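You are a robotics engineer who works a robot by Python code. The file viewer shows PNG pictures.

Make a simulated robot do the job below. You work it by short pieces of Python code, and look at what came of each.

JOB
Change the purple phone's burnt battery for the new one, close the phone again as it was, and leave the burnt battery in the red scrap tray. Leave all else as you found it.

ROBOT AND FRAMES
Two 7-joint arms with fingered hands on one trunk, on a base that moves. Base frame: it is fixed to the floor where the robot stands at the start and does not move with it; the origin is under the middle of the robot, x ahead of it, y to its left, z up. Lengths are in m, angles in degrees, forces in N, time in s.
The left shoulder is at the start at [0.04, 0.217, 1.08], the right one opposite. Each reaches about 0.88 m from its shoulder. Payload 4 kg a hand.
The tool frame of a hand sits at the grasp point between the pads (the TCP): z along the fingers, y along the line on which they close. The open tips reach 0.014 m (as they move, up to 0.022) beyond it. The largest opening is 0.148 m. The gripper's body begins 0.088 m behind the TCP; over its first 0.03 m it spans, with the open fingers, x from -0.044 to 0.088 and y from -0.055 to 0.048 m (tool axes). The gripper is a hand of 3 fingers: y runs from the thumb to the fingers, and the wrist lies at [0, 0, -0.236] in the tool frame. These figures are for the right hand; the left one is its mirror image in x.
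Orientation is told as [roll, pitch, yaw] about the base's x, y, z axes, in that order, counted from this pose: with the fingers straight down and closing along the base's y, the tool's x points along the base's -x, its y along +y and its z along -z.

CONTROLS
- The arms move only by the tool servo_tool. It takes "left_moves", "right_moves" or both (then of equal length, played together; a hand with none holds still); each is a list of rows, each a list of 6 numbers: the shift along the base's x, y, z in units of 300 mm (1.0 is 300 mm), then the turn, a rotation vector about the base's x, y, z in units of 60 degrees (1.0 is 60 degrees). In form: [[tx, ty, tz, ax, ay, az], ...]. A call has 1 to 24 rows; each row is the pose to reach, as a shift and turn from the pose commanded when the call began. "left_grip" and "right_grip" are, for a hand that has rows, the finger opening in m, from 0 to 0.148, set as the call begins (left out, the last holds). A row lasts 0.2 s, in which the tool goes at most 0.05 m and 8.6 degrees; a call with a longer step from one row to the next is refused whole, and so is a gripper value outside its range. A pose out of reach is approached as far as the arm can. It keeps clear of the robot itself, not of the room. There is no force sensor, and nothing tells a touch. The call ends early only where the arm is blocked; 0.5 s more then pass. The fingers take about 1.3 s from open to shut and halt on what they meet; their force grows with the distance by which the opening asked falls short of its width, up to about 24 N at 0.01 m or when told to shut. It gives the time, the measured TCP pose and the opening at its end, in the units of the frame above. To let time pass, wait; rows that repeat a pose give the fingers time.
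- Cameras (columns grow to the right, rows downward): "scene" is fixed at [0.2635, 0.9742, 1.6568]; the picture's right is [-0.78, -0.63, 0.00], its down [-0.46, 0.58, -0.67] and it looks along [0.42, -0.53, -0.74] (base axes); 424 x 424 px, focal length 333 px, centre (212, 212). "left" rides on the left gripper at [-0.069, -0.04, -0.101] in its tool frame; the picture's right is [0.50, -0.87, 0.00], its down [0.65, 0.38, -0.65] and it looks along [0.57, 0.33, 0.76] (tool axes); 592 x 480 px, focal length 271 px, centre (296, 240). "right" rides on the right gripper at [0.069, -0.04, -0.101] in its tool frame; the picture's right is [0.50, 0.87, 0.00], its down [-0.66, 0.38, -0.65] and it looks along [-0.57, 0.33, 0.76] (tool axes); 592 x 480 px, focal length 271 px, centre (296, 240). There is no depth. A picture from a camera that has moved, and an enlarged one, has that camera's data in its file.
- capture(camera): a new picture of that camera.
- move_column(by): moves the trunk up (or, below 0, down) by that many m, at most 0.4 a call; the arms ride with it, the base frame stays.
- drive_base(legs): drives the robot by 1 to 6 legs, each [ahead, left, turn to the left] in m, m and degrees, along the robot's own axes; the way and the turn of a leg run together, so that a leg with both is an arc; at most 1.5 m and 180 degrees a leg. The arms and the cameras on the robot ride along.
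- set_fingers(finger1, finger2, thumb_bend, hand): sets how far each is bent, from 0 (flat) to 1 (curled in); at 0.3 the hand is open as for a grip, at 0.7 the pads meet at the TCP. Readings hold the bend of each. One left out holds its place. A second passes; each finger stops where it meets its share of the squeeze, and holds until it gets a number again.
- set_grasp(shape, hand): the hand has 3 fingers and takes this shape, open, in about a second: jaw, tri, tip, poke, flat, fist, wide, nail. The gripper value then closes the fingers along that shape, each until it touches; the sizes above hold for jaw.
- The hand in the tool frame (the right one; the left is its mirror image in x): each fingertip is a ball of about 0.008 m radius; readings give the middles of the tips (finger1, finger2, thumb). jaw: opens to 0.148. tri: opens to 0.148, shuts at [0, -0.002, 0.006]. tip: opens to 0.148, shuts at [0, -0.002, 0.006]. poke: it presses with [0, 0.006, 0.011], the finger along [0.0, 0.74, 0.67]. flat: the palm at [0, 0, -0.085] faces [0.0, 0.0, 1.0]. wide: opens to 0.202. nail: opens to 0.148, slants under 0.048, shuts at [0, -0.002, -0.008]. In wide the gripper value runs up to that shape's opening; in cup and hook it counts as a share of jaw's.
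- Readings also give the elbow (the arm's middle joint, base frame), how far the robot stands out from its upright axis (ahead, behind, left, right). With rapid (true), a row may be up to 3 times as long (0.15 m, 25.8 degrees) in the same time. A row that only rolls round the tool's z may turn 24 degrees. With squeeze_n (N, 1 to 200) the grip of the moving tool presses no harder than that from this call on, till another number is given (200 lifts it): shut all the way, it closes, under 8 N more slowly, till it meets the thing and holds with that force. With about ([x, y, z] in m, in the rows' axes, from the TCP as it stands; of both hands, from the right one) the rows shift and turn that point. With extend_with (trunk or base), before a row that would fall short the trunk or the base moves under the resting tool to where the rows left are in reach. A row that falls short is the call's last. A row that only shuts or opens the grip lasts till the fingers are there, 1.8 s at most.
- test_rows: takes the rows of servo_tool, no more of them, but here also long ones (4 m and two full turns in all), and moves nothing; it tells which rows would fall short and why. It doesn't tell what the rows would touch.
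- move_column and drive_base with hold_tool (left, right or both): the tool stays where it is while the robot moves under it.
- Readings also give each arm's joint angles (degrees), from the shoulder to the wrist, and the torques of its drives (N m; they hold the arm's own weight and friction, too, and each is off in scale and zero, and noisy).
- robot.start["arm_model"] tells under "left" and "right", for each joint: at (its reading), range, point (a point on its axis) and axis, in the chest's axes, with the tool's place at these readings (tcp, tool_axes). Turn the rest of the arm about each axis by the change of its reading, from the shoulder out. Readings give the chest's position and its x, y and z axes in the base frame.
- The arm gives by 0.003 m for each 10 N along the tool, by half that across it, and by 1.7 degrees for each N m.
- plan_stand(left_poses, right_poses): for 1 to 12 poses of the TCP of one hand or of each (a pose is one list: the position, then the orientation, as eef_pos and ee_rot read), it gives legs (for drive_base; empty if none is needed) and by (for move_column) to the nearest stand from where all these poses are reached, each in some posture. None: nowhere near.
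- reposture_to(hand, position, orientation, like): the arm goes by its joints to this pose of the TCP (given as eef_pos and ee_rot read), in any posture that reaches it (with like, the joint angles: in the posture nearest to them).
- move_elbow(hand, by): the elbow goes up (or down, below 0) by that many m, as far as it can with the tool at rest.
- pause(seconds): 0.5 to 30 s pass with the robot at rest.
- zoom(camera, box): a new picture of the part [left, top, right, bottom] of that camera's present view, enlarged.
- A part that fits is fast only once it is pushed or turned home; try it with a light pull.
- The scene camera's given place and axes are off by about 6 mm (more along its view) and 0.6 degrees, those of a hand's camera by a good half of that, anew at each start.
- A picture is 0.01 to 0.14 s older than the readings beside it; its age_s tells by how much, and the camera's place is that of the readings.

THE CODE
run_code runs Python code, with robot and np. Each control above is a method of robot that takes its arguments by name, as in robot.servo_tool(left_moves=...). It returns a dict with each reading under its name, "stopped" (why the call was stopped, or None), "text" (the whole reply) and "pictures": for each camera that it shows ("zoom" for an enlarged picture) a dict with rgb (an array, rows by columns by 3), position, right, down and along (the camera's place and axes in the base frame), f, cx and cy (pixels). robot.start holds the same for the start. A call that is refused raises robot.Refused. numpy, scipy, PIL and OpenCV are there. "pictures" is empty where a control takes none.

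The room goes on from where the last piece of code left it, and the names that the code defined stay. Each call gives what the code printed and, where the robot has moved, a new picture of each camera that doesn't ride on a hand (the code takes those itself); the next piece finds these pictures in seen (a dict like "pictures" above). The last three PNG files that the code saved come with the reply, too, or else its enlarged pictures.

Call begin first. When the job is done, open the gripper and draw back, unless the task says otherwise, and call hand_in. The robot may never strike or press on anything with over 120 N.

Request:
begin()

```text
The code runs in /workdir/runs/start0.
time: 0.0
left_eef_pos: [0.3628, 0.4088, 1.0001]
left_ee_rot: [-0.1, 0.0, 0.0]
left_grip_width: 0.148
left_shape: jaw
left_bend: [0.3, 0.3, 0.3]
left_fingertips: [[-0.0705, 0.0401, 0.0059], [0.0707, 0.0412, 0.0061], [0.0, -0.0829, 0.006]]
left_joint angles: [-10.3, 123.6, 14.1, 114.6, -86.9, 93.3, -89.1]
left_joint torques: [7.44, 11.13, 5.26, -2.52, 0.14, -0.16, -0.19]
left_elbow: [0.1094, 0.5184, 1.2794]
right_eef_pos: [0.3829, 0.0104, 1.0489]
right_ee_rot: [0.0, 0.2, -0.3]
right_grip_width: 0.1479
right_shape: jaw
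right_bend: [0.3, 0.3, 0.3]
right_fingertips: [[0.0715, 0.0407, 0.0065], [-0.071, 0.0413, 0.0065], [0.0002, -0.0819, 0.0055]]
right_joint angles: [109.9, 11.5, -75.1, 102.1, -113.3, 129.8, 139.3]
right_joint torques: [16.61, 0.89, 5.26, -0.53, 0.12, 0.07, -0.02]
right_elbow: [0.3798, -0.2604, 1.2144]
trunk travel left (down, up): [-0.25, 0.256]
robot x, y, heading: [0.0002, 0.0006, -0.0]
stands out: [0.466, 0.276, 0.599, 0.318]
chest position: [0.0042, 0.0022, 1.0797]
chest axes: [[1.0, 0.0, -0.0037], [0.0, 1.0, -0.0017], [0.0037, 0.0017, 1.0]]
at 0 s; pictures: scene
```

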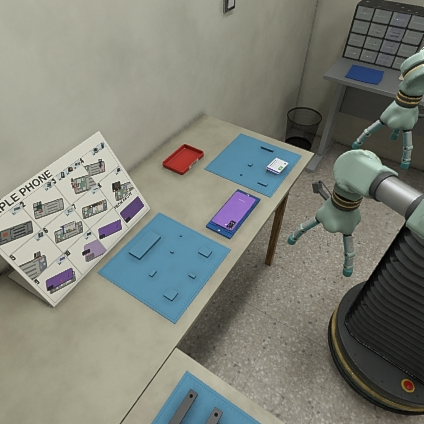

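```python
from PIL import Image
import cv2, json
def save(p,name):
    Image.fromarray(p['rgb']).save(name)
print({k:v for k,v in robot.start.items() if k not in ('pictures','text')})
z=robot.zoom(camera='scene',box=[0,125,160,310]); print(z['text']); save(z['pictures']['zoom'],'a.png')
z=robot.zoom(camera='scene',box=[150,110,320,260]); save(z['pictures']['zoom'],'b.png')
z=robot.zoom(camera='scene',box=[90,200,240,350]); save(z['pictures']['zoom'],'c.png')
print({k:v for k,v in z['pictures']['zoom'].items() if k!='rgb'}, z['pictures']['zoom']['rgb'].shape)
```

```text
{'stopped': None, 'time': 0.0, 'left_eef_pos': [0.3628, 0.4088, 1.0001], 'left_ee_rot': [-0.1, 0.0, 0.0], 'left_grip_width': 0.148, 'left_shape': 'jaw', 'left_bend': [0.3, 0.3, 0.3], 'left_fingertips': [[-0.0705, 0.0401, 0.0059], [0.0707, 0.0412, 0.0061], [0.0, -0.0829, 0.006]], 'left_joint angles': [-10.3, 123.6, 14.1, 114.6, -86.9, 93.3, -89.1], 'left_joint torques': [7.44, 11.13, 5.26, -2.52, 0.14, -0.16, -0.19], 'left_elbow': [0.1094, 0.5184, 1.2794], 'right_eef_pos': [0.3829, 0.0104, 1.0489], 'right_ee_rot': [0.0, 0.2, -0.3], 'right_grip_width': 0.1479, 'right_shape': 'jaw', 'right_bend': [0.3, 0.3, 0.3], 'right_fingertips': [[0.0715, 0.0407, 0.0065], [-0.071, 0.0413, 0.0065], [0.0002, -0.0819, 0.0055]], 'right_joint angles': [109.9, 11.5, -75.1, 102.1, -113.3, 129.8, 139.3], 'right_joint torques': [16.61, 0.89, 5.26, -0.53, 0.12, 0.07, -0.02], 'right_elbow': [0.3798, -0.2604, 1.2144], 'trunk travel left (down, up)': [-0.25, 0.256], 'robot x, y, heading': [0.0002, 0.0006, -0.0], 'stands out': [0.466, 0.276, 0.599, 0.318], 'chest position': [0.0042, 0.0022, 1.0797], 'chest axes': [[1.0, 0.0, -0.0037], [0.0, 1.0, -0.0017], [0.0037, 0.0017, 1.0]], 'arm_model': {'left': {'at': [-10.34, 123.64, 14.08, 114.64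, -86.93, 93.32, -89.14], 'range': [[-66.0, 170.0], [-23.0, 147.0], [-147.0, 147.0], [2.0, 144.0], [-164.0, 164.0], [-164.0, 164.0], [-172.0, 172.0]], 'point': [[0.036, 0.1445, 0.0012], [0.036, 0.2147, 0.0013], [0.0467, 0.3058, 0.0612], [0.1014, 0.5144, 0.2019], [0.1929, 0.4937, 0.1993], [0.3553, 0.405, 0.1611], [0.3556, 0.4052, 0.1061]], 'axis': [[0.0, -1.0, -0.0017], [0.9844, 0.0003, -0.1758], [-0.0974, -0.8316, -0.5468], [0.0975, 0.5388, -0.8368], [-0.8597, 0.4692, 0.202], [0.0082, 0.8646, 0.5024], [-0.0069, -0.0025, 1.0]], 'slides': [False, False, False, False, False, False, False], 'tcp': [0.3569, 0.4056, -0.0746], 'tool_axes': [[-1.0, -0.0015, -0.0069], [-0.0015, 1.0, 0.0025], [0.0069, 0.0025, -1.0]]}, 'right': {'at': [109.94, 11.47, -75.07, 102.05, -113.29, 129.8, 139.26], 'range': [[-66.0, 170.0], [-23.0, 147.0], [-147.0, 147.0], [2.0, 144.0], [-164.0, 164.0], [-164.0, 164.0], [-172.0, 172.0]], 'point': [[0.036, -0.1483, 0.0007], [0.036, -0.2184, 0.0006], [0.1368, -0.2403, 0.0375], [0.3748, -0.2628, 0.133], [0.3933, -0.1768, 0.1656], [0.374, 0.0059, 0.2095], [0.3743, 0.0061, 0.1545]], 'axis': [[0.0, -1.0, -0.0017], [0.3444, 0.0016, -0.9388], [0.92, -0.1995, 0.3372], [-0.3809, -0.2539, 0.8891], [-0.1024, 0.9672, 0.2324], [-0.6517, 0.5687, -0.5019], [0.0055, 0.0032, -1.0]], 'slides': [False, False, False, False, False, False, False], 'tcp': [0.3753, 0.0067, -0.0262], 'tool_axes': [[-1.0, 0.003, -0.0055], [0.003, 1.0, 0.0033], [0.0055, 0.0032, -1.0]]}}}
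2.29 times; it has an f, cx and cy of its own
{'position': array([0.2635, 0.9742, 1.6568]), 'right': array([-0.7799, -0.6259,  0.    ]), 'down': array([-0.4619,  0.5755, -0.6748]), 'along': array([ 0.4224, -0.5263, -0.738 ]), 'f': 942.4, 'cx': 344.9, 'cy': 33.9, 'age_s': 0.053} (424, 424, 3)
at 0 s; pictures: a.png, b.png, c.png
```

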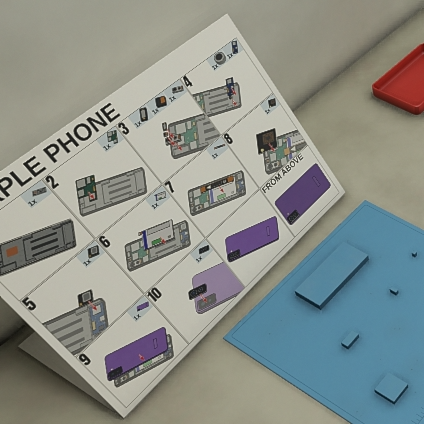

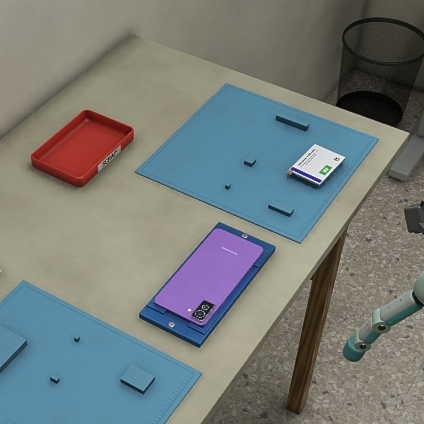

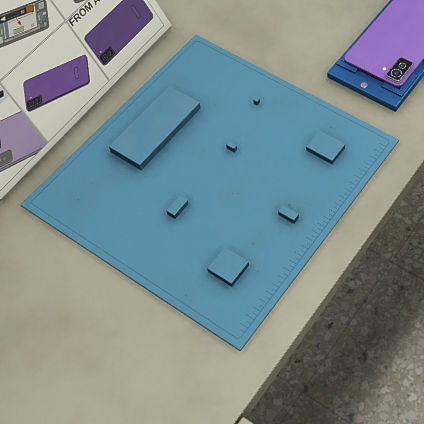

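```python
z=robot.zoom(camera='scene',box=[0,170,75,245]); save(z['pictures']['zoom'],'a.png')
z=robot.zoom(camera='scene',box=[55,135,135,215]); save(z['pictures']['zoom'],'b.png')
z=robot.zoom(camera='scene',box=[25,205,125,305]); save(z['pictures']['zoom'],'c.png')
```

```text
at 0 s; pictures: a.png, b.png, c.png
```

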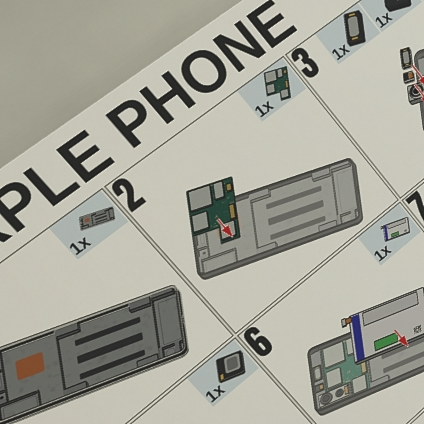

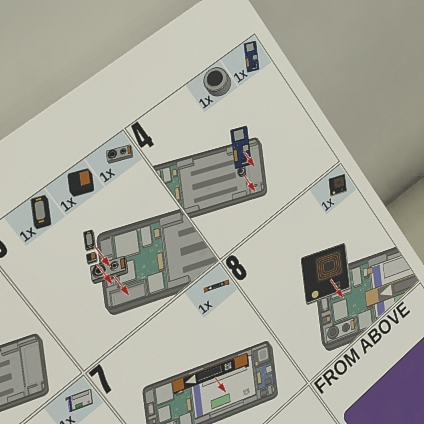

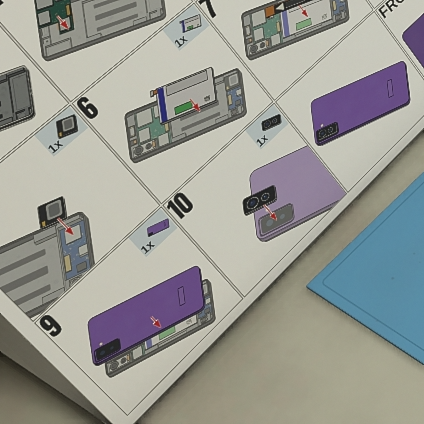

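```python
l=robot.capture(camera='left'); save(l['pictures']['left'],'a.png')
r=robot.capture(camera='right'); save(r['pictures']['right'],'b.png')
print({k:v for k,v in l['pictures']['left'].items() if k!='rgb'})
print({k:v for k,v in r['pictures']['right'].items() if k!='rgb'})
z=robot.zoom(camera='scene',box=[130,330,270,424]); save(z['pictures']['zoom'],'c.png')
```

```text
{'position': array([0.4327, 0.3691, 1.1007]), 'right': array([-4.982e-01, -8.671e-01,  3.000e-04]), 'down': array([-0.6564,  0.3775,  0.6532]), 'along': array([-0.5665,  0.3252, -0.7571]), 'f': 271.3, 'cx': 296.0, 'cy': 240.0, 'age_s': 0.041}
{'position': array([ 0.3136, -0.0293,  1.1511]), 'right': array([-0.4964,  0.8681,  0.0013]), 'down': array([0.6584, 0.3756, 0.6522]), 'along': array([ 0.5658,  0.3246, -0.758 ]), 'f': 271.3, 'cx': 296.0, 'cy': 240.0, 'age_s': 0.034}
at 0 s; pictures: a.png, b.png, c.png
```

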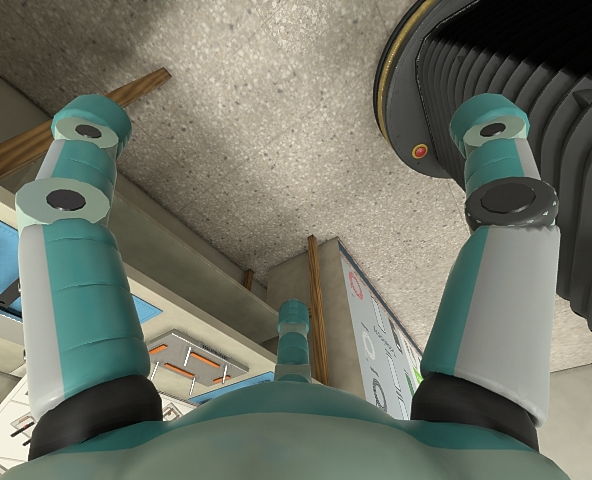

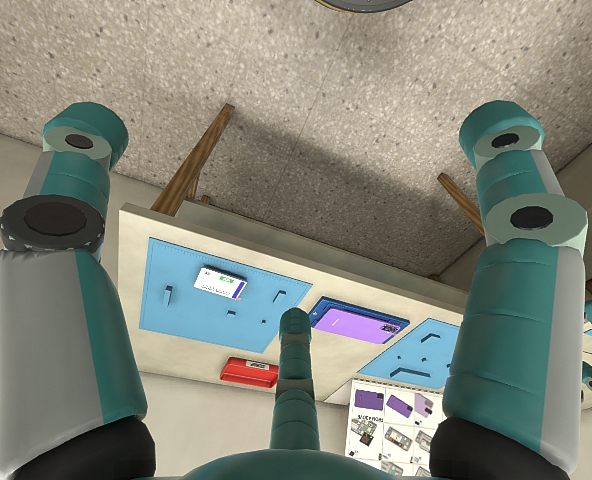

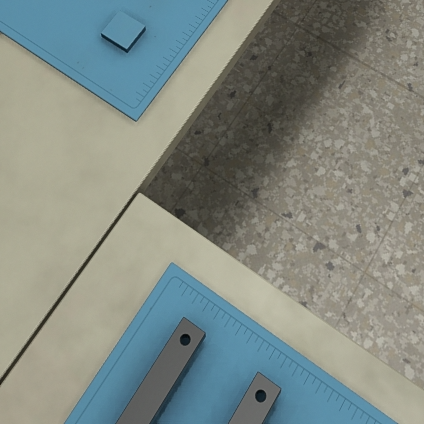

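```python
def ray(p,u,v):
    d=np.array(p['along'])+np.array(p['right'])*(u-p['cx'])/p['f']+np.array(p['down'])*(v-p['cy'])/p['f']
    return np.array(p['position']),d/np.linalg.norm(d)
def tri(obs):
    A=np.zeros((3,3));b=np.zeros(3)
    R=[ray(*o) for o in obs]
    for o,d in R:
        M=np.eye(3)-np.outer(d,d);A+=M;b+=M@o
    X=np.linalg.solve(A,b)
    return X,[np.linalg.norm(np.cross(X-o,d)) for o,d in R]
def onz(p,u,v,z):
    o,d=ray(p,u,v); return o+d*(z-o[2])/d[2]
def proj(p,X):
    D=np.array(X)-np.array(p['position']);a=D@np.array(p['along'])
    return np.array([p['cx']+p['f']*(D@np.array(p['right']))/a,p['cy']+p['f']*(D@np.array(p['down']))/a])
np.set_printoptions(precision=4,suppress=True,linewidth=150)
S0=robot.start['pictures']['scene']; R0=r['pictures']['right']
for n,a,b in [('tablecorner',(314.5,162.5),(120,208)),('mat1',(301.5,166),(149,237.5)),('mat2',(271,207),(312.5,285)),('mat3',(204,179),(262.5,353)),('mat4',(240.5,143.5),(139.5,329))]:
    print(n,tri([(S0,*a),(R0,*b)]))
z=robot.zoom(camera='right',box=[130,220,330,400]); save(z['pictures']['zoom'],'a.png')
z=robot.zoom(camera='right',box=[290,280,470,460]); save(z['pictures']['zoom'],'b.png')
```

```text
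tablecorner (array([ 0.6207, -0.1326,  0.8028]), [np.float64(0.023745756560180353), np.float64(0.023745756560180256)])
mat1 (array([ 0.6539, -0.0831,  0.8033]), [np.float64(0.026929940643061655), np.float64(0.026929940643061475)])
mat2 (array([0.6261, 0.202 , 0.8063]), [np.float64(0.022278478702493828), np.float64(0.02227847870249397)])
mat3 (array([0.9056, 0.2309, 0.8071]), [np.float64(0.02366746622080254), np.float64(0.02366746622080232)])
mat4 (array([ 0.9264, -0.0482,  0.8112]), [np.float64(0.027170039396804305), np.float64(0.027170039396804287)])
at 0 s; pictures: a.png, b.png
```

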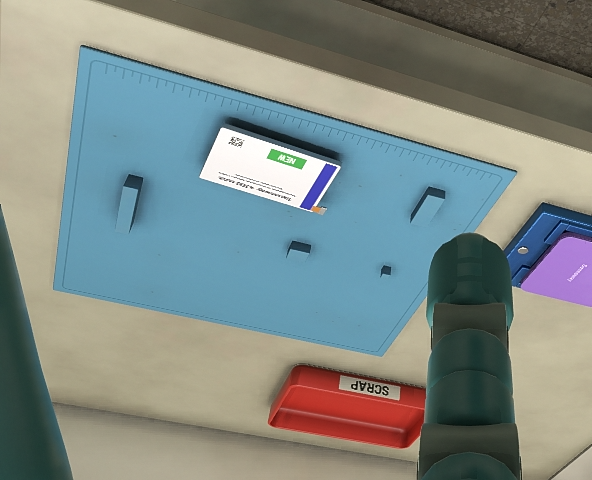

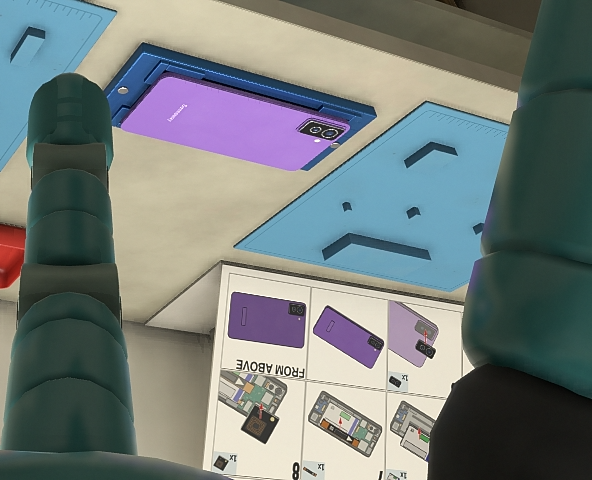

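```python
for n,a,b in [('tablecorner',(314.5,152.5),(120,208)),('mat1',(301.5,156),(149,237.5)),('mat2',(271,197),(312.5,285)),('mat3',(204,169),(262.5,353)),('mat4',(240.5,133.5),(139.5,329))]:
    print(n,tri([(S0,*a),(R0,*b)]))
for n,a in [('phone c1',(238,188.5)),('c2',(256,198)),('c3',(231,230.5)),('c4',(211.5,220.5)),('matL1',(160,213)),('matL2',(231,250)),('matL3',(175,323)),('matL4',(97,272)),('tray',(183,158)),('board1',(150,207)),('board2',(54,306)),('tabcorner',(176,347))]:
    print(n,onz(S0,*a,0.79))
```

```text
tablecorner (array([ 0.6242, -0.1373,  0.8251]), [np.float64(0.004097390607690041), np.float64(0.004097390607690132)])
mat1 (array([ 0.6578, -0.0895,  0.8241]), [np.float64(0.007363306577173477), np.float64(0.007363306577173343)])
mat2 (array([0.6284, 0.1903, 0.8255]), [np.float64(0.0062430499631115485), np.float64(0.0062430499631113395)])
mat3 (array([0.9091, 0.2206, 0.8245]), [np.float64(0.0048689663441443915), np.float64(0.004868966344144534)])
mat4 (array([ 0.9344, -0.0577,  0.8283]), [np.float64(0.0060311059849099445), np.float64(0.00603110598491016)])
phone c1 [0.7583 0.2013 0.79  ]
c2 [0.6774 0.201  0.79  ]
c3 [0.6573 0.3817 0.79  ]
c4 [0.7361 0.388  0.79  ]
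matL1 [0.8991 0.4741 0.79  ]
matL2 [0.6095 0.4462 0.79  ]
matL3 [0.5833 0.7354 0.79  ]
matL4 [0.877  0.7656 0.79  ]
tray [1.0425 0.1951 0.79  ]
board1 [0.9475 0.4758 0.79  ]
board2 [0.8815 0.9112 0.79  ]
tabcorner [0.5374 0.7808 0.79  ]
at 0 s; pictures: none, as the robot has not moved
```

```python
from scipy.spatial.transform import Rotation as Rot
RREF=np.diag([-1.,1,-1])
def rpy2R(rpy): return Rot.from_euler('xyz',rpy,degrees=True).as_matrix()@RREF
def R2rpy(R): return Rot.from_matrix(R@RREF).as_euler('xyz',degrees=True)
ST={'last':robot.start}
def upd(r):
    if 'left_eef_pos' in r: ST['last']=r
    return r
def pose(h):
    r=ST['last']; return np.array(r[h+'_eef_pos']),rpy2R(r[h+'_ee_rot'])
def show(h=None):
    r=ST['last']
    for hh in ([h] if h else ['left','right']):
        print(hh,r[hh+'_eef_pos'],r[hh+'_ee_rot'],'w',r[hh+'_grip_width'],'q',r[hh+'_joint angles'],'stop',r['stopped'],'t',r['time'])
r=upd(robot.drive_base(legs=[[0.1,0.27,0],[0.14,0,0],[0,0,6]]))
print(r['text'])
```

```text
time: 4.1
left_eef_pos: [0.5536, 0.7167, 0.9994]
left_ee_rot: [-0.3, 0.1, 6.8]
left_grip_width: 0.148
left_shape: jaw
left_bend: [0.3, 0.3, 0.3]
left_fingertips: [[-0.0705, 0.0401, 0.0059], [0.0707, 0.0412, 0.0061], [0.0, -0.0829, 0.006]]
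left_joint angles: [-10.3, 123.6, 14.0, 114.5, -86.9, 93.4, -89.3]
left_joint torques: [6.86, 11.28, 5.61, -2.54, 0.21, -0.19, -0.15]
left_elbow: [0.2841, 0.7908, 1.2815]
right_eef_pos: [0.6197, 0.3219, 1.0508]
right_ee_rot: [-0.1, 0.1, 6.6]
right_grip_width: 0.1479
right_shape: jaw
right_bend: [0.3, 0.3, 0.3]
right_fingertips: [[0.0715, 0.0407, 0.0065], [-0.071, 0.0413, 0.0065], [0.0002, -0.0819, 0.0055]]
right_joint angles: [110.0, 11.4, -75.1, 101.9, -113.3, 129.8, 139.2]
right_joint torques: [16.86, 1.42, 5.48, -1.5, 0.05, 0.06, 0.01]
right_elbow: [0.6469, 0.0514, 1.211]
trunk travel left (down, up): [-0.25, 0.256]
robot x, y, heading: [0.2387, 0.268, 6.5]
stands out: [0.466, 0.276, 0.6, 0.317]
chest position: [0.2424, 0.2687, 1.0805]
chest axes: [[0.9931, 0.117, -0.0037], [-0.117, 0.9931, -0.0021], [0.0034, 0.0025, 1.0]]
at 4 s; pictures: scene
```

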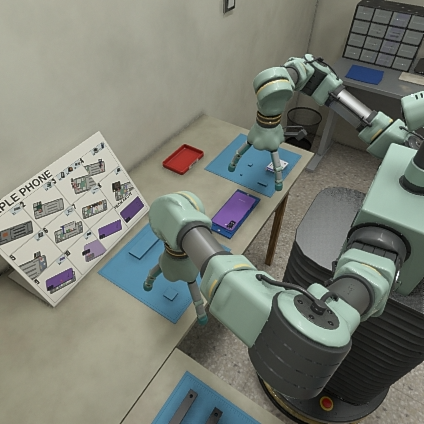

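```python
CMD={h:pose(h) for h in ['left','right']}
def mkrows(p0,R0,p1,R1,step=0.04,astep=7.5):
    dp=p1-p0; rv=Rot.from_matrix(R1@R0.T).as_rotvec(degrees=True)
    n=max(1,int(np.ceil(max(np.linalg.norm(dp)/step,np.linalg.norm(rv)/astep))))
    return dp,rv,n
def move(h,p=None,R=None,grip=None,step=0.04,astep=7.5,hold=0,sync=False,**kw):
    if sync: CMD[h]=pose(h)
    p0,R0=CMD[h]
    p1=p0 if p is None else np.array(p,float); R1=R0 if R is None else R
    dp,rv,n=mkrows(p0,R0,p1,R1,step,astep)
    done=0; r=None
    while done<n:
        m=min(24-hold,n-done)
        rows=[list(dp*(i+1)/n/0.3)+list(rv*(i+1)/n/60) for i in range(m)]
        if done+m>=n: rows+= [rows[-1]]*hold
        a={h+'_moves':[[float(x) for x in row] for row in rows]}
        if grip is not None and done==0: a[h+'_grip']=float(grip)
        a.update(kw)
        r=upd(robot.servo_tool(**a)); done+=m
        CMD[h]=(p0+dp*done/n,Rot.from_rotvec(rv*done/n,degrees=True).as_matrix()@R0)
        if r['stopped']:
            print('STOPPED',r['stopped']); CMD[h]=pose(h); return r
    return r
def err(h):
    p,R=pose(h); return (p-CMD[h][0])*1000, Rot.from_matrix(R@CMD[h][1].T).as_rotvec(degrees=True)
def test(h,p,R):
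    p0,R0=CMD[h]; dp,rv,n=mkrows(p0,R0,np.array(p),R)
    n=min(n,24)
    rows=[[float(x) for x in list(dp*(i+1)/n/0.3)+list(rv*(i+1)/n/60)] for i in range(n)]
    return robot.test_rows(**{h+'_moves':rows})['text']
def cap(c,name=None):
    r=robot.capture(camera=c); p=r['pictures'][c]
    if c!='scene': p['tool']=pose(c); p['cam']=c
    if name: save(p,name)
    return p
def zm(c,box,name=None):
    r=robot.zoom(camera=c,box=[float(b) for b in box]); p=r['pictures']['zoom']
    if c!='scene': p['tool']=pose(c); p['cam']=c
    if name: save(p,name)
    return p
a=cap('left','a.png'); b=cap('right','b.png')
```

```text
at 4 s; pictures: a.png, b.png
```

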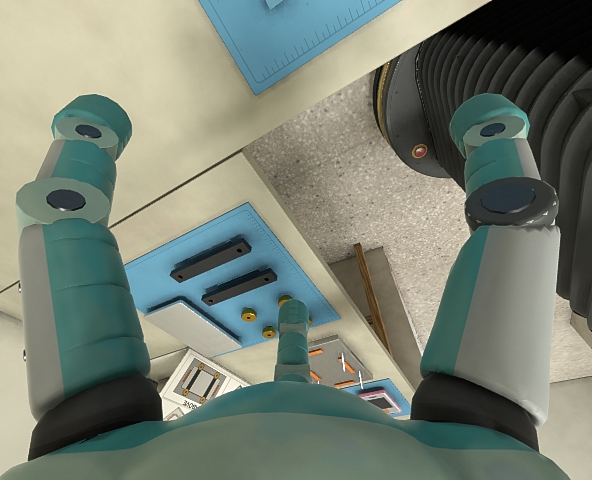

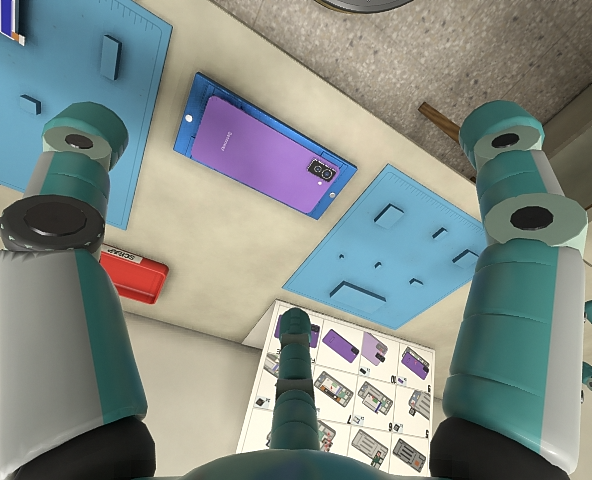

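```python
z1=zm('right',[170,65,370,227],'a.png')
z=zm('right',[270,310,440,448]); Image.fromarray(z['rgb'][::-1,::-1]).save('b.png')
z=zm('right',[280,140,360,205],'c.png')
```

```text
at 4 s; pictures: a.png, b.png, c.png
```

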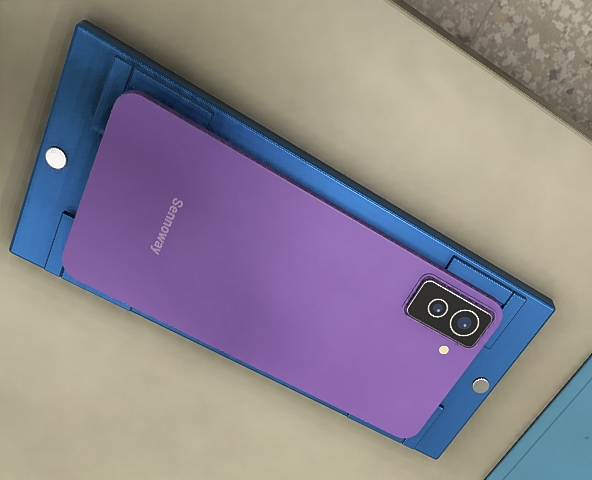

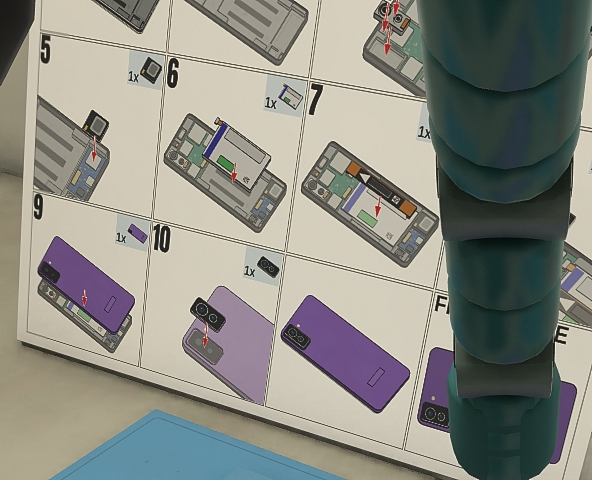

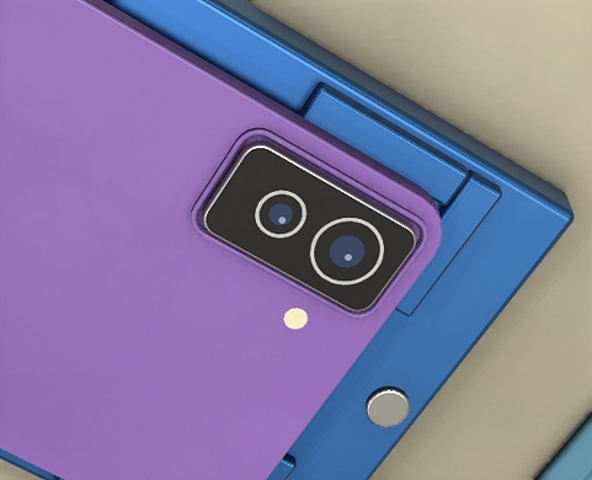

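```python
p,R=CMD['right']
Rn=Rot.from_rotvec(np.array([0.6,-0.8,0])*28,degrees=True).as_matrix()@R
print(test('right',[0.70,0.42,1.05],Rn))
```

```text
every row is in reach
right fingertips at the last pose, as now bent (base frame): [[0.629, 0.456, 1.026], [0.759, 0.463, 1.083], [0.714, 0.342, 1.025]]
at 4 s; pictures: scene
```

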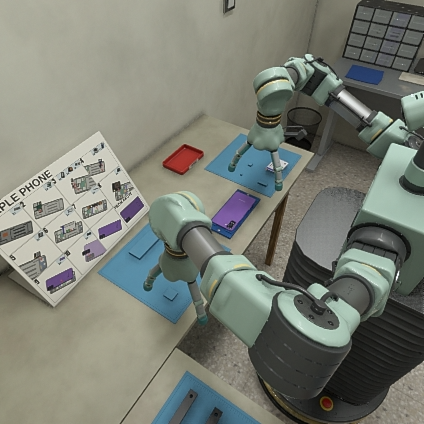

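```python
Rn=Rot.from_rotvec(np.array([0.6,-0.8,0])*42,degrees=True).as_matrix()@R
move('right',[0.74,0.45,1.08],Rn); show('right'); print(err('right'))
b=cap('right'); Image.fromarray(b['rgb'][::-1,::-1]).save('a.png')
```

```text
right [0.7365, 0.4488, 1.0797] [24.3, -35.2, -1.3] w 0.1479 q [105.4, 6.2, -74.4, 101.4, -142.9, 104.7, 153.2] stop None t 6.6
(array([-3.5, -1.2, -0.3]), array([ 0.0144,  0.0117, -0.0653]))
at 7 s; pictures: scene, a.png
```

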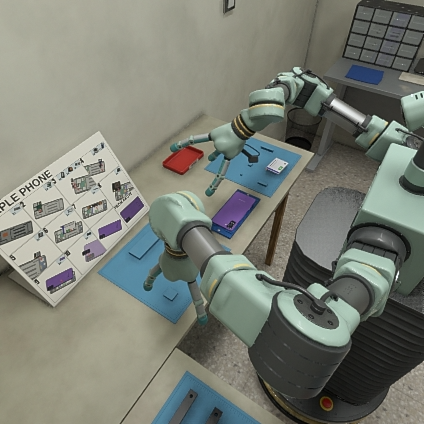

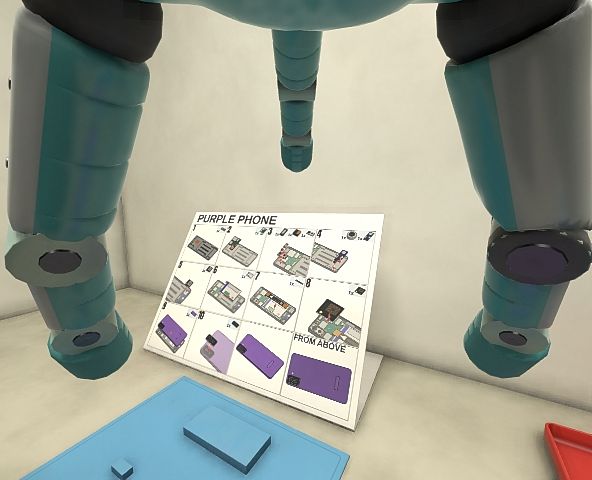

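```python
def zflip(c,box,name):
    b=[592-box[2],480-box[3],592-box[0],480-box[1]]
    z=zm(c,b); Image.fromarray(z['rgb'][::-1,::-1]).resize((1036,840),Image.LANCZOS).save(name); return z
zflip('right',[200,258,305,343],'a.png');
zflip('right',[280,270,380,351],'b.png');
zflip('right',[145,295,255,384],'c.png');
```

```text
at 7 s; pictures: a.png, b.png, c.png
```

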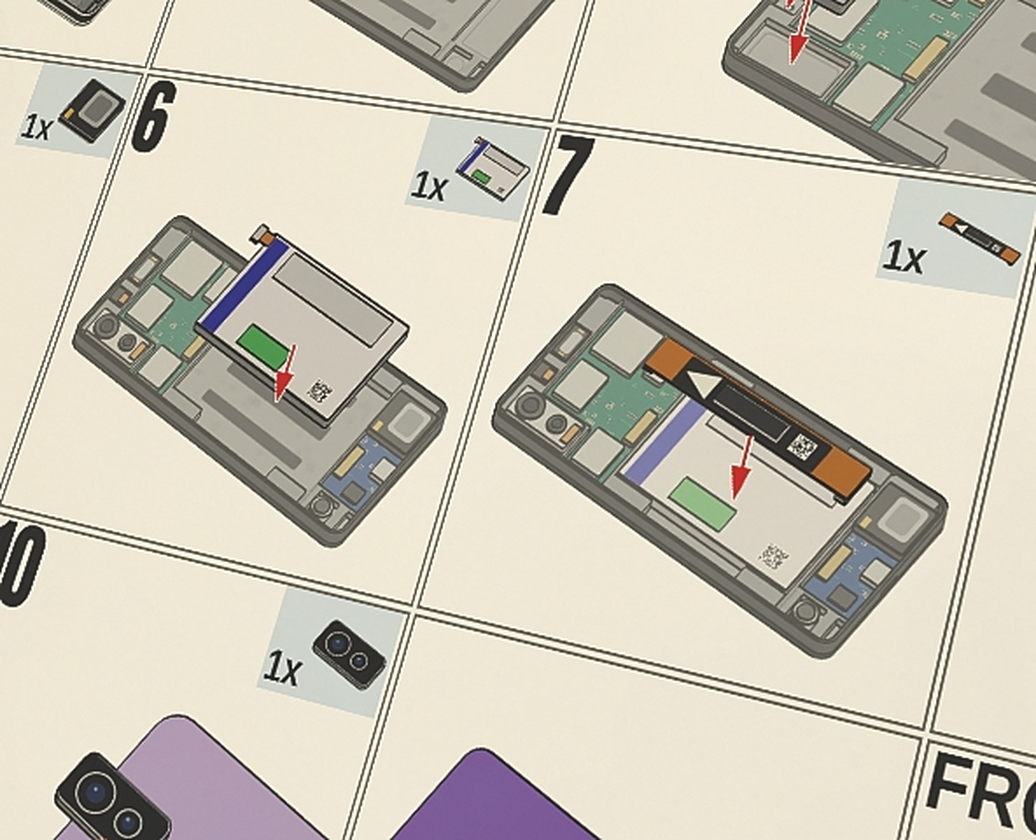

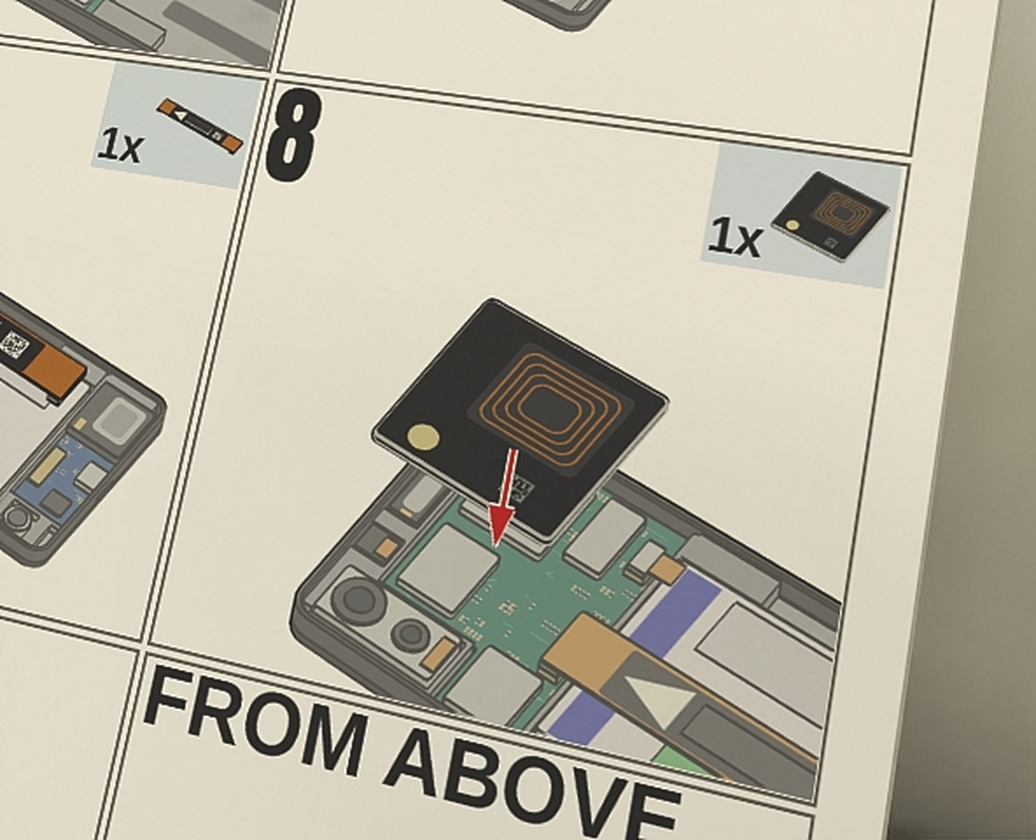

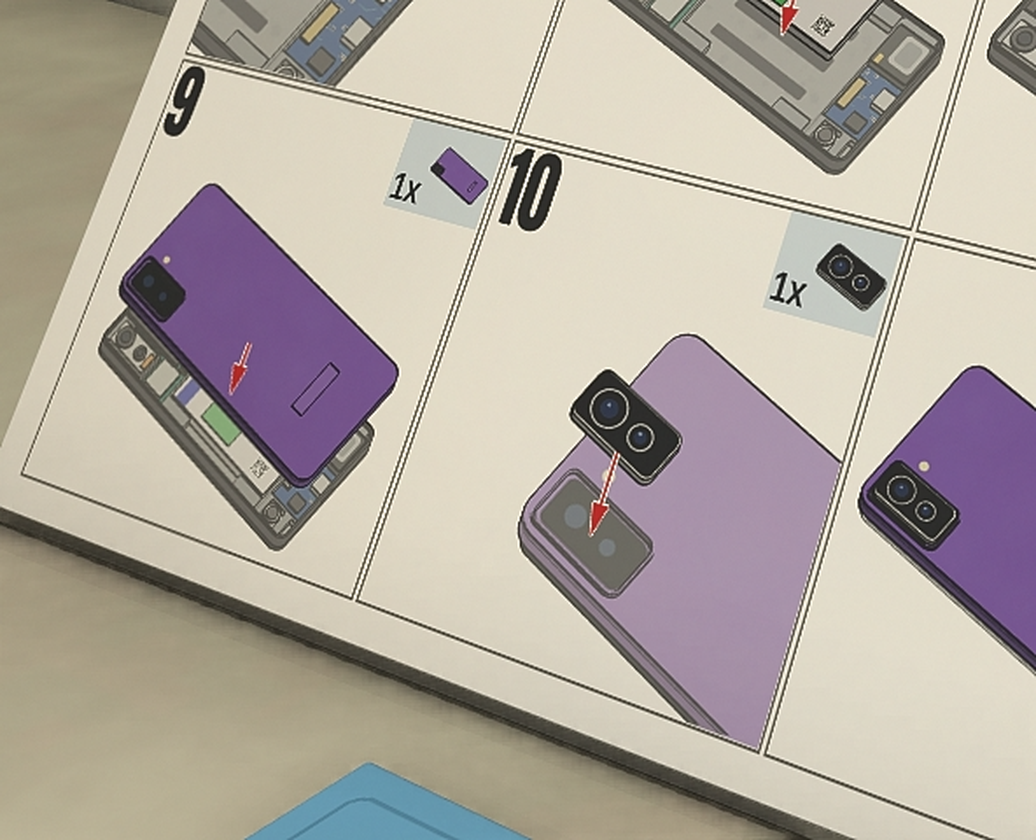

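```python
import time
def Rdown(yaw): return rpy2R([0,0,yaw])
for n,uv in [('screwR',(56,158)),('screwL',(481,385)),('flash',(444,350)),('lens1',(464,322)),('lens2',(438,308))]:
    print(n,onz(z1,*uv,0.835))
move('right',[0.66,0.30,1.0],Rdown(6)); 
move('right',[0.665,0.30,0.93],Rdown(6)); show('right'); print(err('right'))
b=cap('right','a.png')
```

```text
screwR [0.7006 0.2361 0.835 ]
screwL [0.6794 0.4283 0.835 ]
flash [0.6758 0.4036 0.835 ]
lens1 [0.6605 0.4019 0.835 ]
lens2 [0.6621 0.3888 0.835 ]
right [0.6649, 0.2985, 0.9294] [0.1, 0.1, 5.9] w 0.1479 q [97.3, 16.9, -82.8, 106.5, -121.2, 119.3, 140.9] stop None t 9.4
(array([-0.1, -1.5, -0.6]), array([ 0.0891,  0.1098, -0.1001]))
at 9 s; pictures: scene, a.png
```

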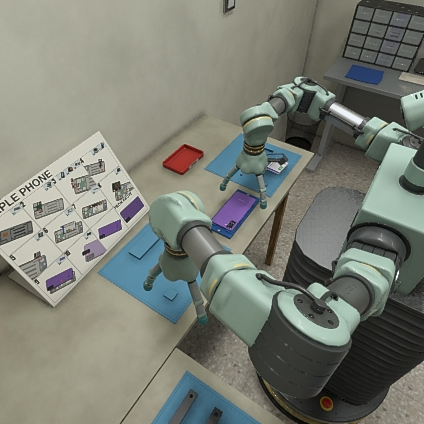

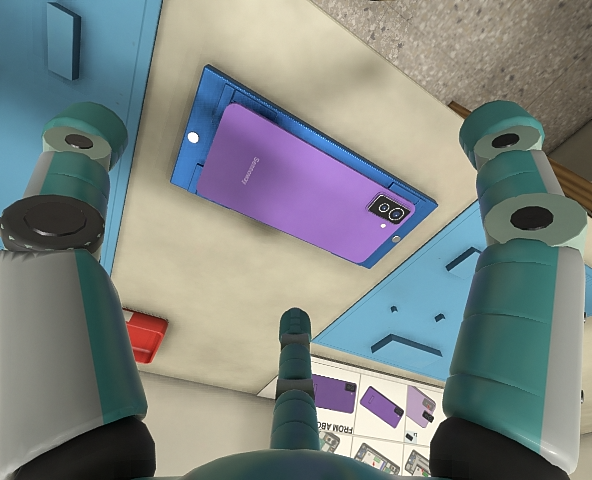

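```python
def hires(c,box,s=3):
    # mosaic, scale s
    x0,y0,x1,y1=box; tw,th=592/s,480/s
    x0=max(0,x0);y0=max(0,y0);x1=min(592,x1);y1=min(480,y1)
    nx=int(np.ceil((x1-x0)/tw-1e-6)); ny=int(np.ceil((y1-y0)/th-1e-6))
    x0=min(x0,592-nx*tw); y0=min(y0,480-ny*th)
    big=np.zeros((ny*480,nx*592,3),np.uint8); first=None
    for j in range(ny):
        for i in range(nx):
            z=zm(c,[x0+i*tw,y0+j*th,x0+(i+1)*tw,y0+(j+1)*th])
            if first is None: first=z
            big[j*480:(j+1)*480,i*592:(i+1)*592]=z['rgb']
            dx=(first['cx']-i*592)-z['cx']; dy=(first['cy']-j*480)-z['cy']
            if abs(dx)>0.3 or abs(dy)>0.3 or abs(z['f']-first['f'])>0.3: print('tile off',i,j,dx,dy,z['f'],first['f'])
    out=dict(first); out['rgb']=big; return out
t=time.time()
H=hires('right',[148,60,444,300],4); print(H['rgb'].shape,H['f'],H['cx'],H['cy'],time.time()-t); save(H,'a.png')
V=[H]
```

```text
(960, 1184, 3) 1085.1 592.0 720.0 2.837980270385742
at 9 s; pictures: a.png
```

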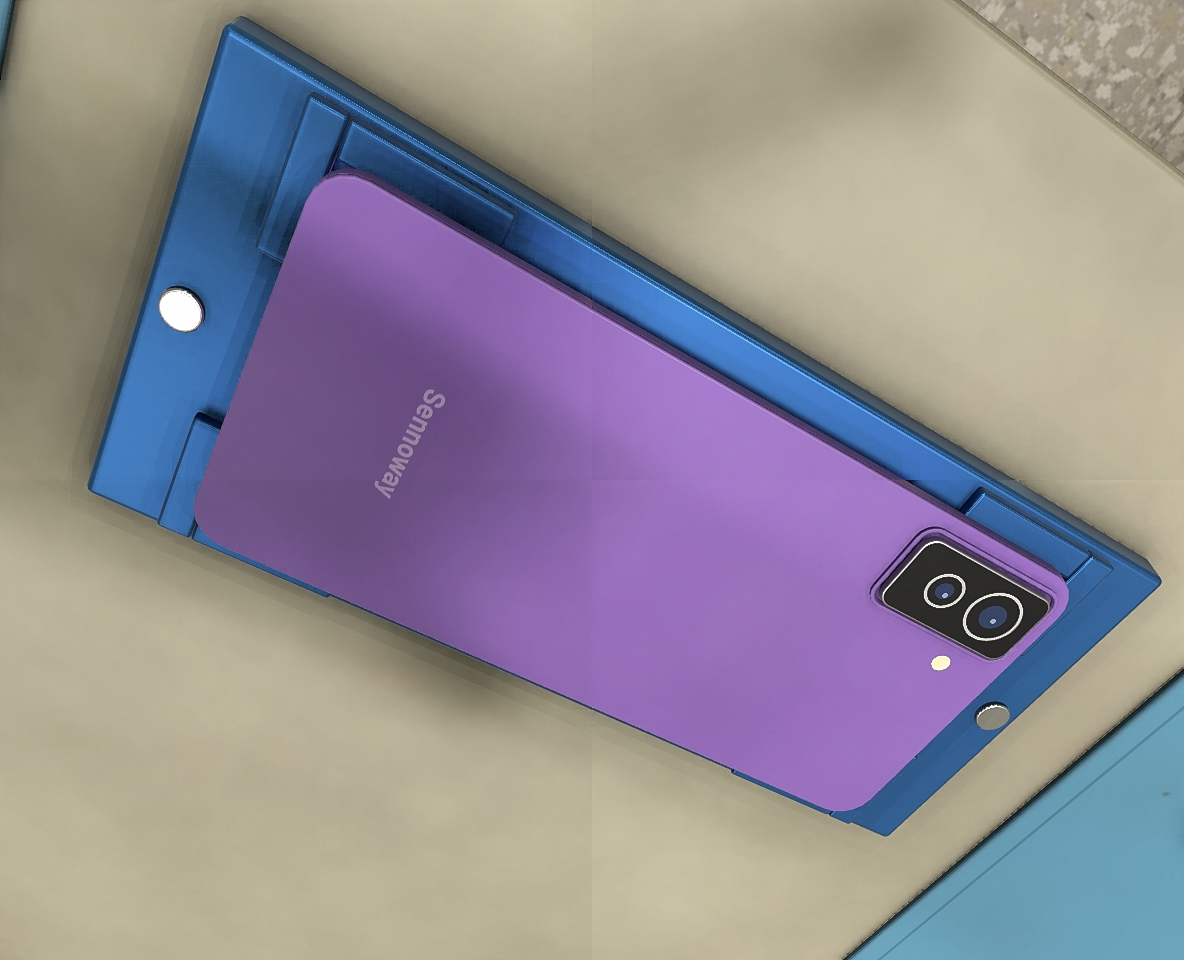

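```python
def camR(p): return np.array([p['right'],p['down'],p['along']]).T
MNT={}
for h,pics in [('right',[H,z1]),('left',[a])]:
    for p in pics:
        tp,tR=p['tool']; print(h,tR.T@(p['position']-tp)); print((tR.T@camR(p)).T)
    MNT[h]=(tR.T@(p['position']-tp), tR.T@camR(p))
def lookpose(h,target,R,d,uv=(296,190)):
    mp,mR=MNT[h]; v=mR@np.array([(uv[0]-296)/271.3,(uv[1]-240)/271.3,1]); v/=np.linalg.norm(v)
    return np.array(target)-R@(mp+v*d)
PC=np.array([0.69,0.332,0.835])
for yaw,d in [(51,0.21),(96,0.21),(141,0.21)]:
    R=Rdown(yaw); p=lookpose('right',PC,R,d); print(p)
    r=move('right',p,R); show('right'); print(err('right'))
    V.append(hires('right',[148,60,444,300],4))
save(V[-3],'a.png');save(V[-2],'b.png');save(V[-1],'c.png')
```

```text
right [ 0.0703 -0.0388 -0.1008]
[[ 0.501   0.8654 -0.0008]
 [-0.6557  0.3789 -0.6531]
 [-0.5648  0.3278  0.7573]]
right [ 0.0691 -0.0387 -0.0987]
[[ 0.4999  0.8662 -0.0006]
 [-0.6568  0.3785 -0.6523]
 [-0.5647  0.3265  0.7579]]
left [-0.0674 -0.0401 -0.102 ]
[[ 0.4987 -0.8667  0.0027]
 [ 0.6556  0.3752 -0.6552]
 [ 0.5669  0.3286  0.7554]]
[0.6869 0.3054 0.9176]
right [0.6854, 0.3022, 0.9168] [0.2, 0.1, 51.0] w 0.1479 q [100.4, 16.7, -89.6, 102.2, -115.7, 111.1, 95.4] stop None t 11.2
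(array([-1.5211, -3.2454, -0.8475]), array([ 0.0481,  0.2184, -0.0002]))
[0.7066 0.311  0.9176]
right [0.7045, 0.3092, 0.9185] [0.2, 0.3, 96.0] w 0.1479 q [103.9, 15.1, -95.1, 97.0, -110.3, 105.6, 48.3] stop None t 12.9
(array([-2.0999, -1.8459,  0.8525]), array([-0.3193,  0.1675, -0.0005]))
[0.7166 0.3289 0.9176]
right [0.7158, 0.3268, 0.9169] [0.1, 0.0, 141.1] w 0.1479 q [106.1, 12.0, -99.0, 92.5, -106.0, 101.1, 2.8] stop None t 14.7
(array([-0.7546, -2.1211, -0.7475]), array([-0.0778,  0.0629,  0.1   ]))
at 15 s; pictures: scene, a.png, b.png, c.png
```

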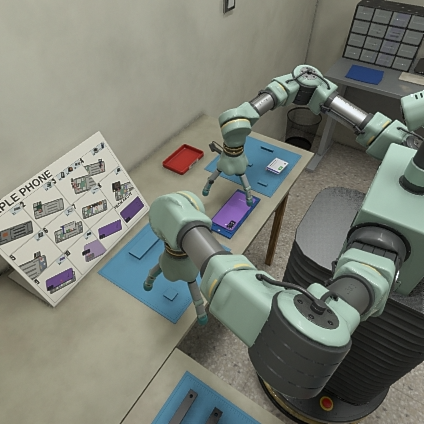

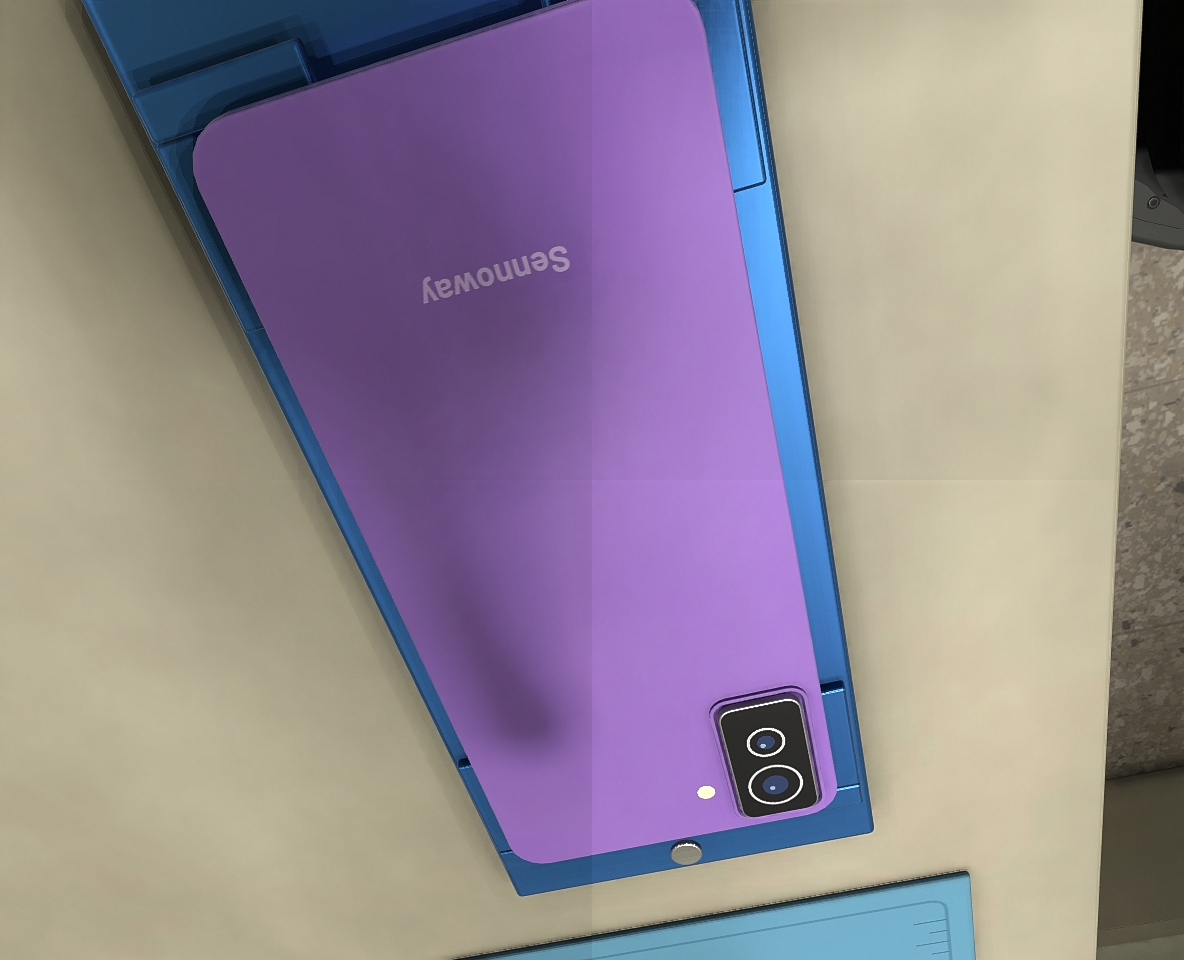

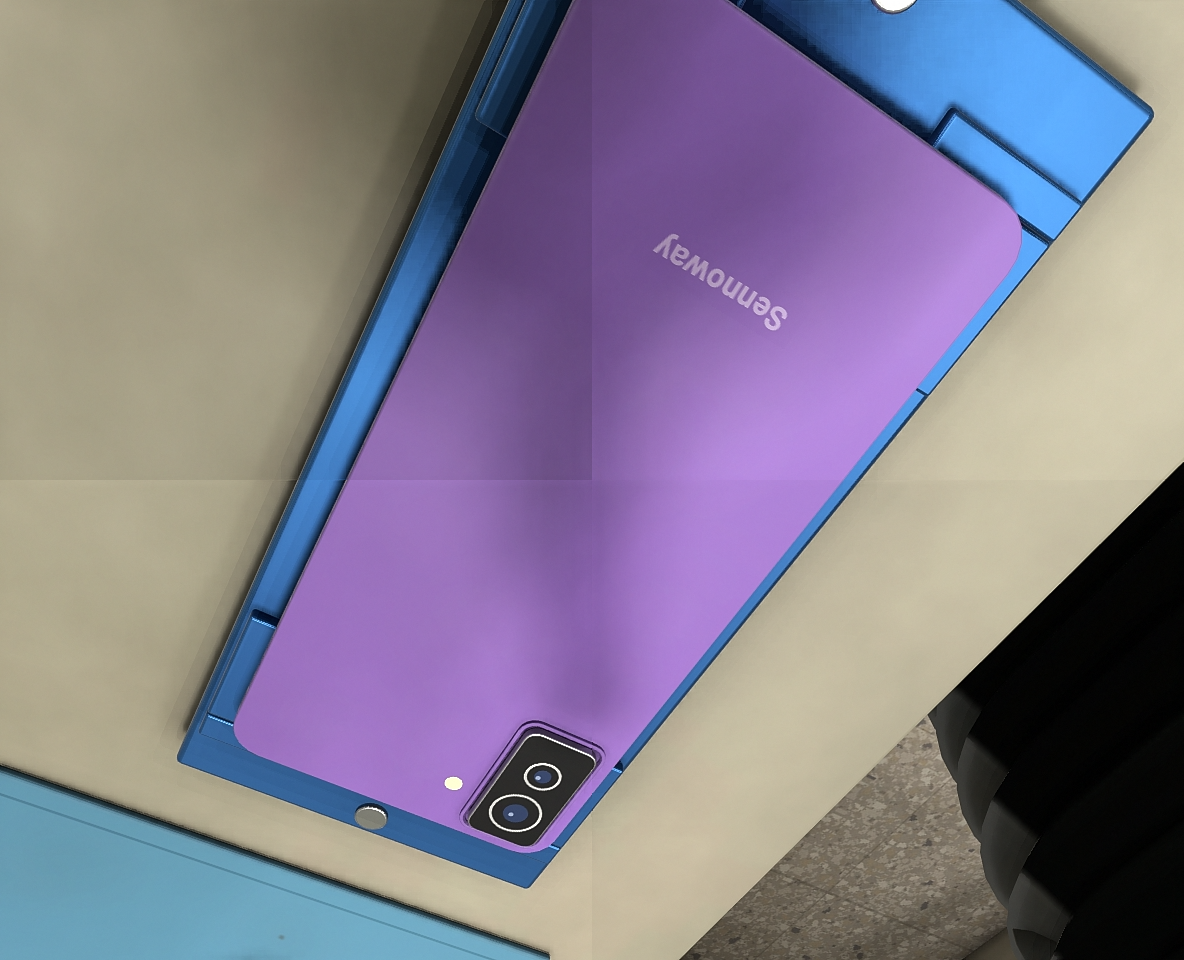

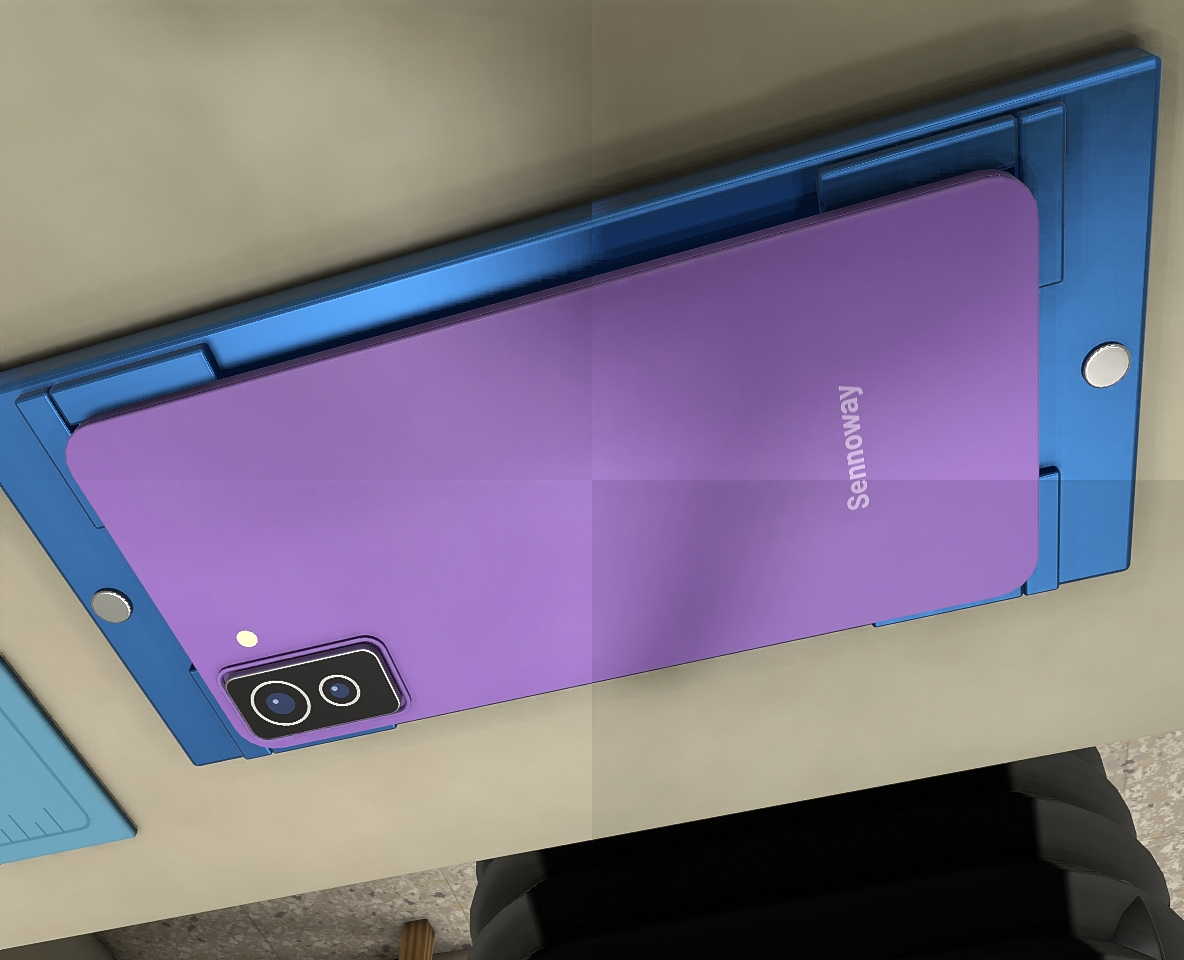

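```python
r=robot.capture(camera='right'); print(r['text']); print(r.keys()); print(r['pictures']['right']['position'],r['pictures']['right']['along'])
for i in range(4):
    r=upd(robot.pause(seconds=0.5)); show('right'); c=cap('right'); print('   ',c['position'],c['along'], c['tool'][1].T@(c['position']-c['tool'][0]))
for v in V: print(v['tool'][1].T@(v['position']-v['tool'][0]))
```

```text
taken
dict_keys(['stopped', 'text', 'taken', 'pictures'])
[0.7933 0.3146 1.0175] [-0.6434  0.0993 -0.7591]
right [0.716, 0.3269, 0.9171] [0.0, 0.0, 141.1] w 0.1479 q [106.1, 12.0, -98.9, 92.5, -106.1, 101.1, 2.8] stop None t 15.2
    [0.7934 0.3146 1.0177] [-0.6428  0.1004 -0.7595] [ 0.068  -0.039  -0.1006]
right [0.7159, 0.3269, 0.917] [0.0, 0.0, 141.1] w 0.1479 q [106.1, 12.0, -98.9, 92.5, -106.0, 101.1, 2.8] stop None t 15.7
    [0.7934 0.3146 1.0176] [-0.643   0.1006 -0.7593] [ 0.068  -0.0391 -0.1006]
right [0.7159, 0.3268, 0.917] [0.0, 0.0, 141.0] w 0.1479 q [106.1, 12.0, -98.9, 92.5, -106.1, 101.1, 2.9] stop None t 16.2
    [0.7934 0.3145 1.0176] [-0.643   0.1007 -0.7593] [ 0.068  -0.0392 -0.1006]
right [0.7159, 0.3268, 0.917] [0.0, 0.0, 141.1] w 0.1479 q [106.1, 12.0, -98.9, 92.5, -106.1, 101.1, 2.9] stop None t 16.7
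    [0.7934 0.3145 1.0176] [-0.643   0.1007 -0.7593] [ 0.068  -0.0391 -0.1006]
[ 0.0703 -0.0388 -0.1008]
[ 0.0677 -0.0393 -0.102 ]
[ 0.07   -0.0393 -0.1002]
[ 0.068  -0.039  -0.1007]
at 17 s; pictures: scene
```

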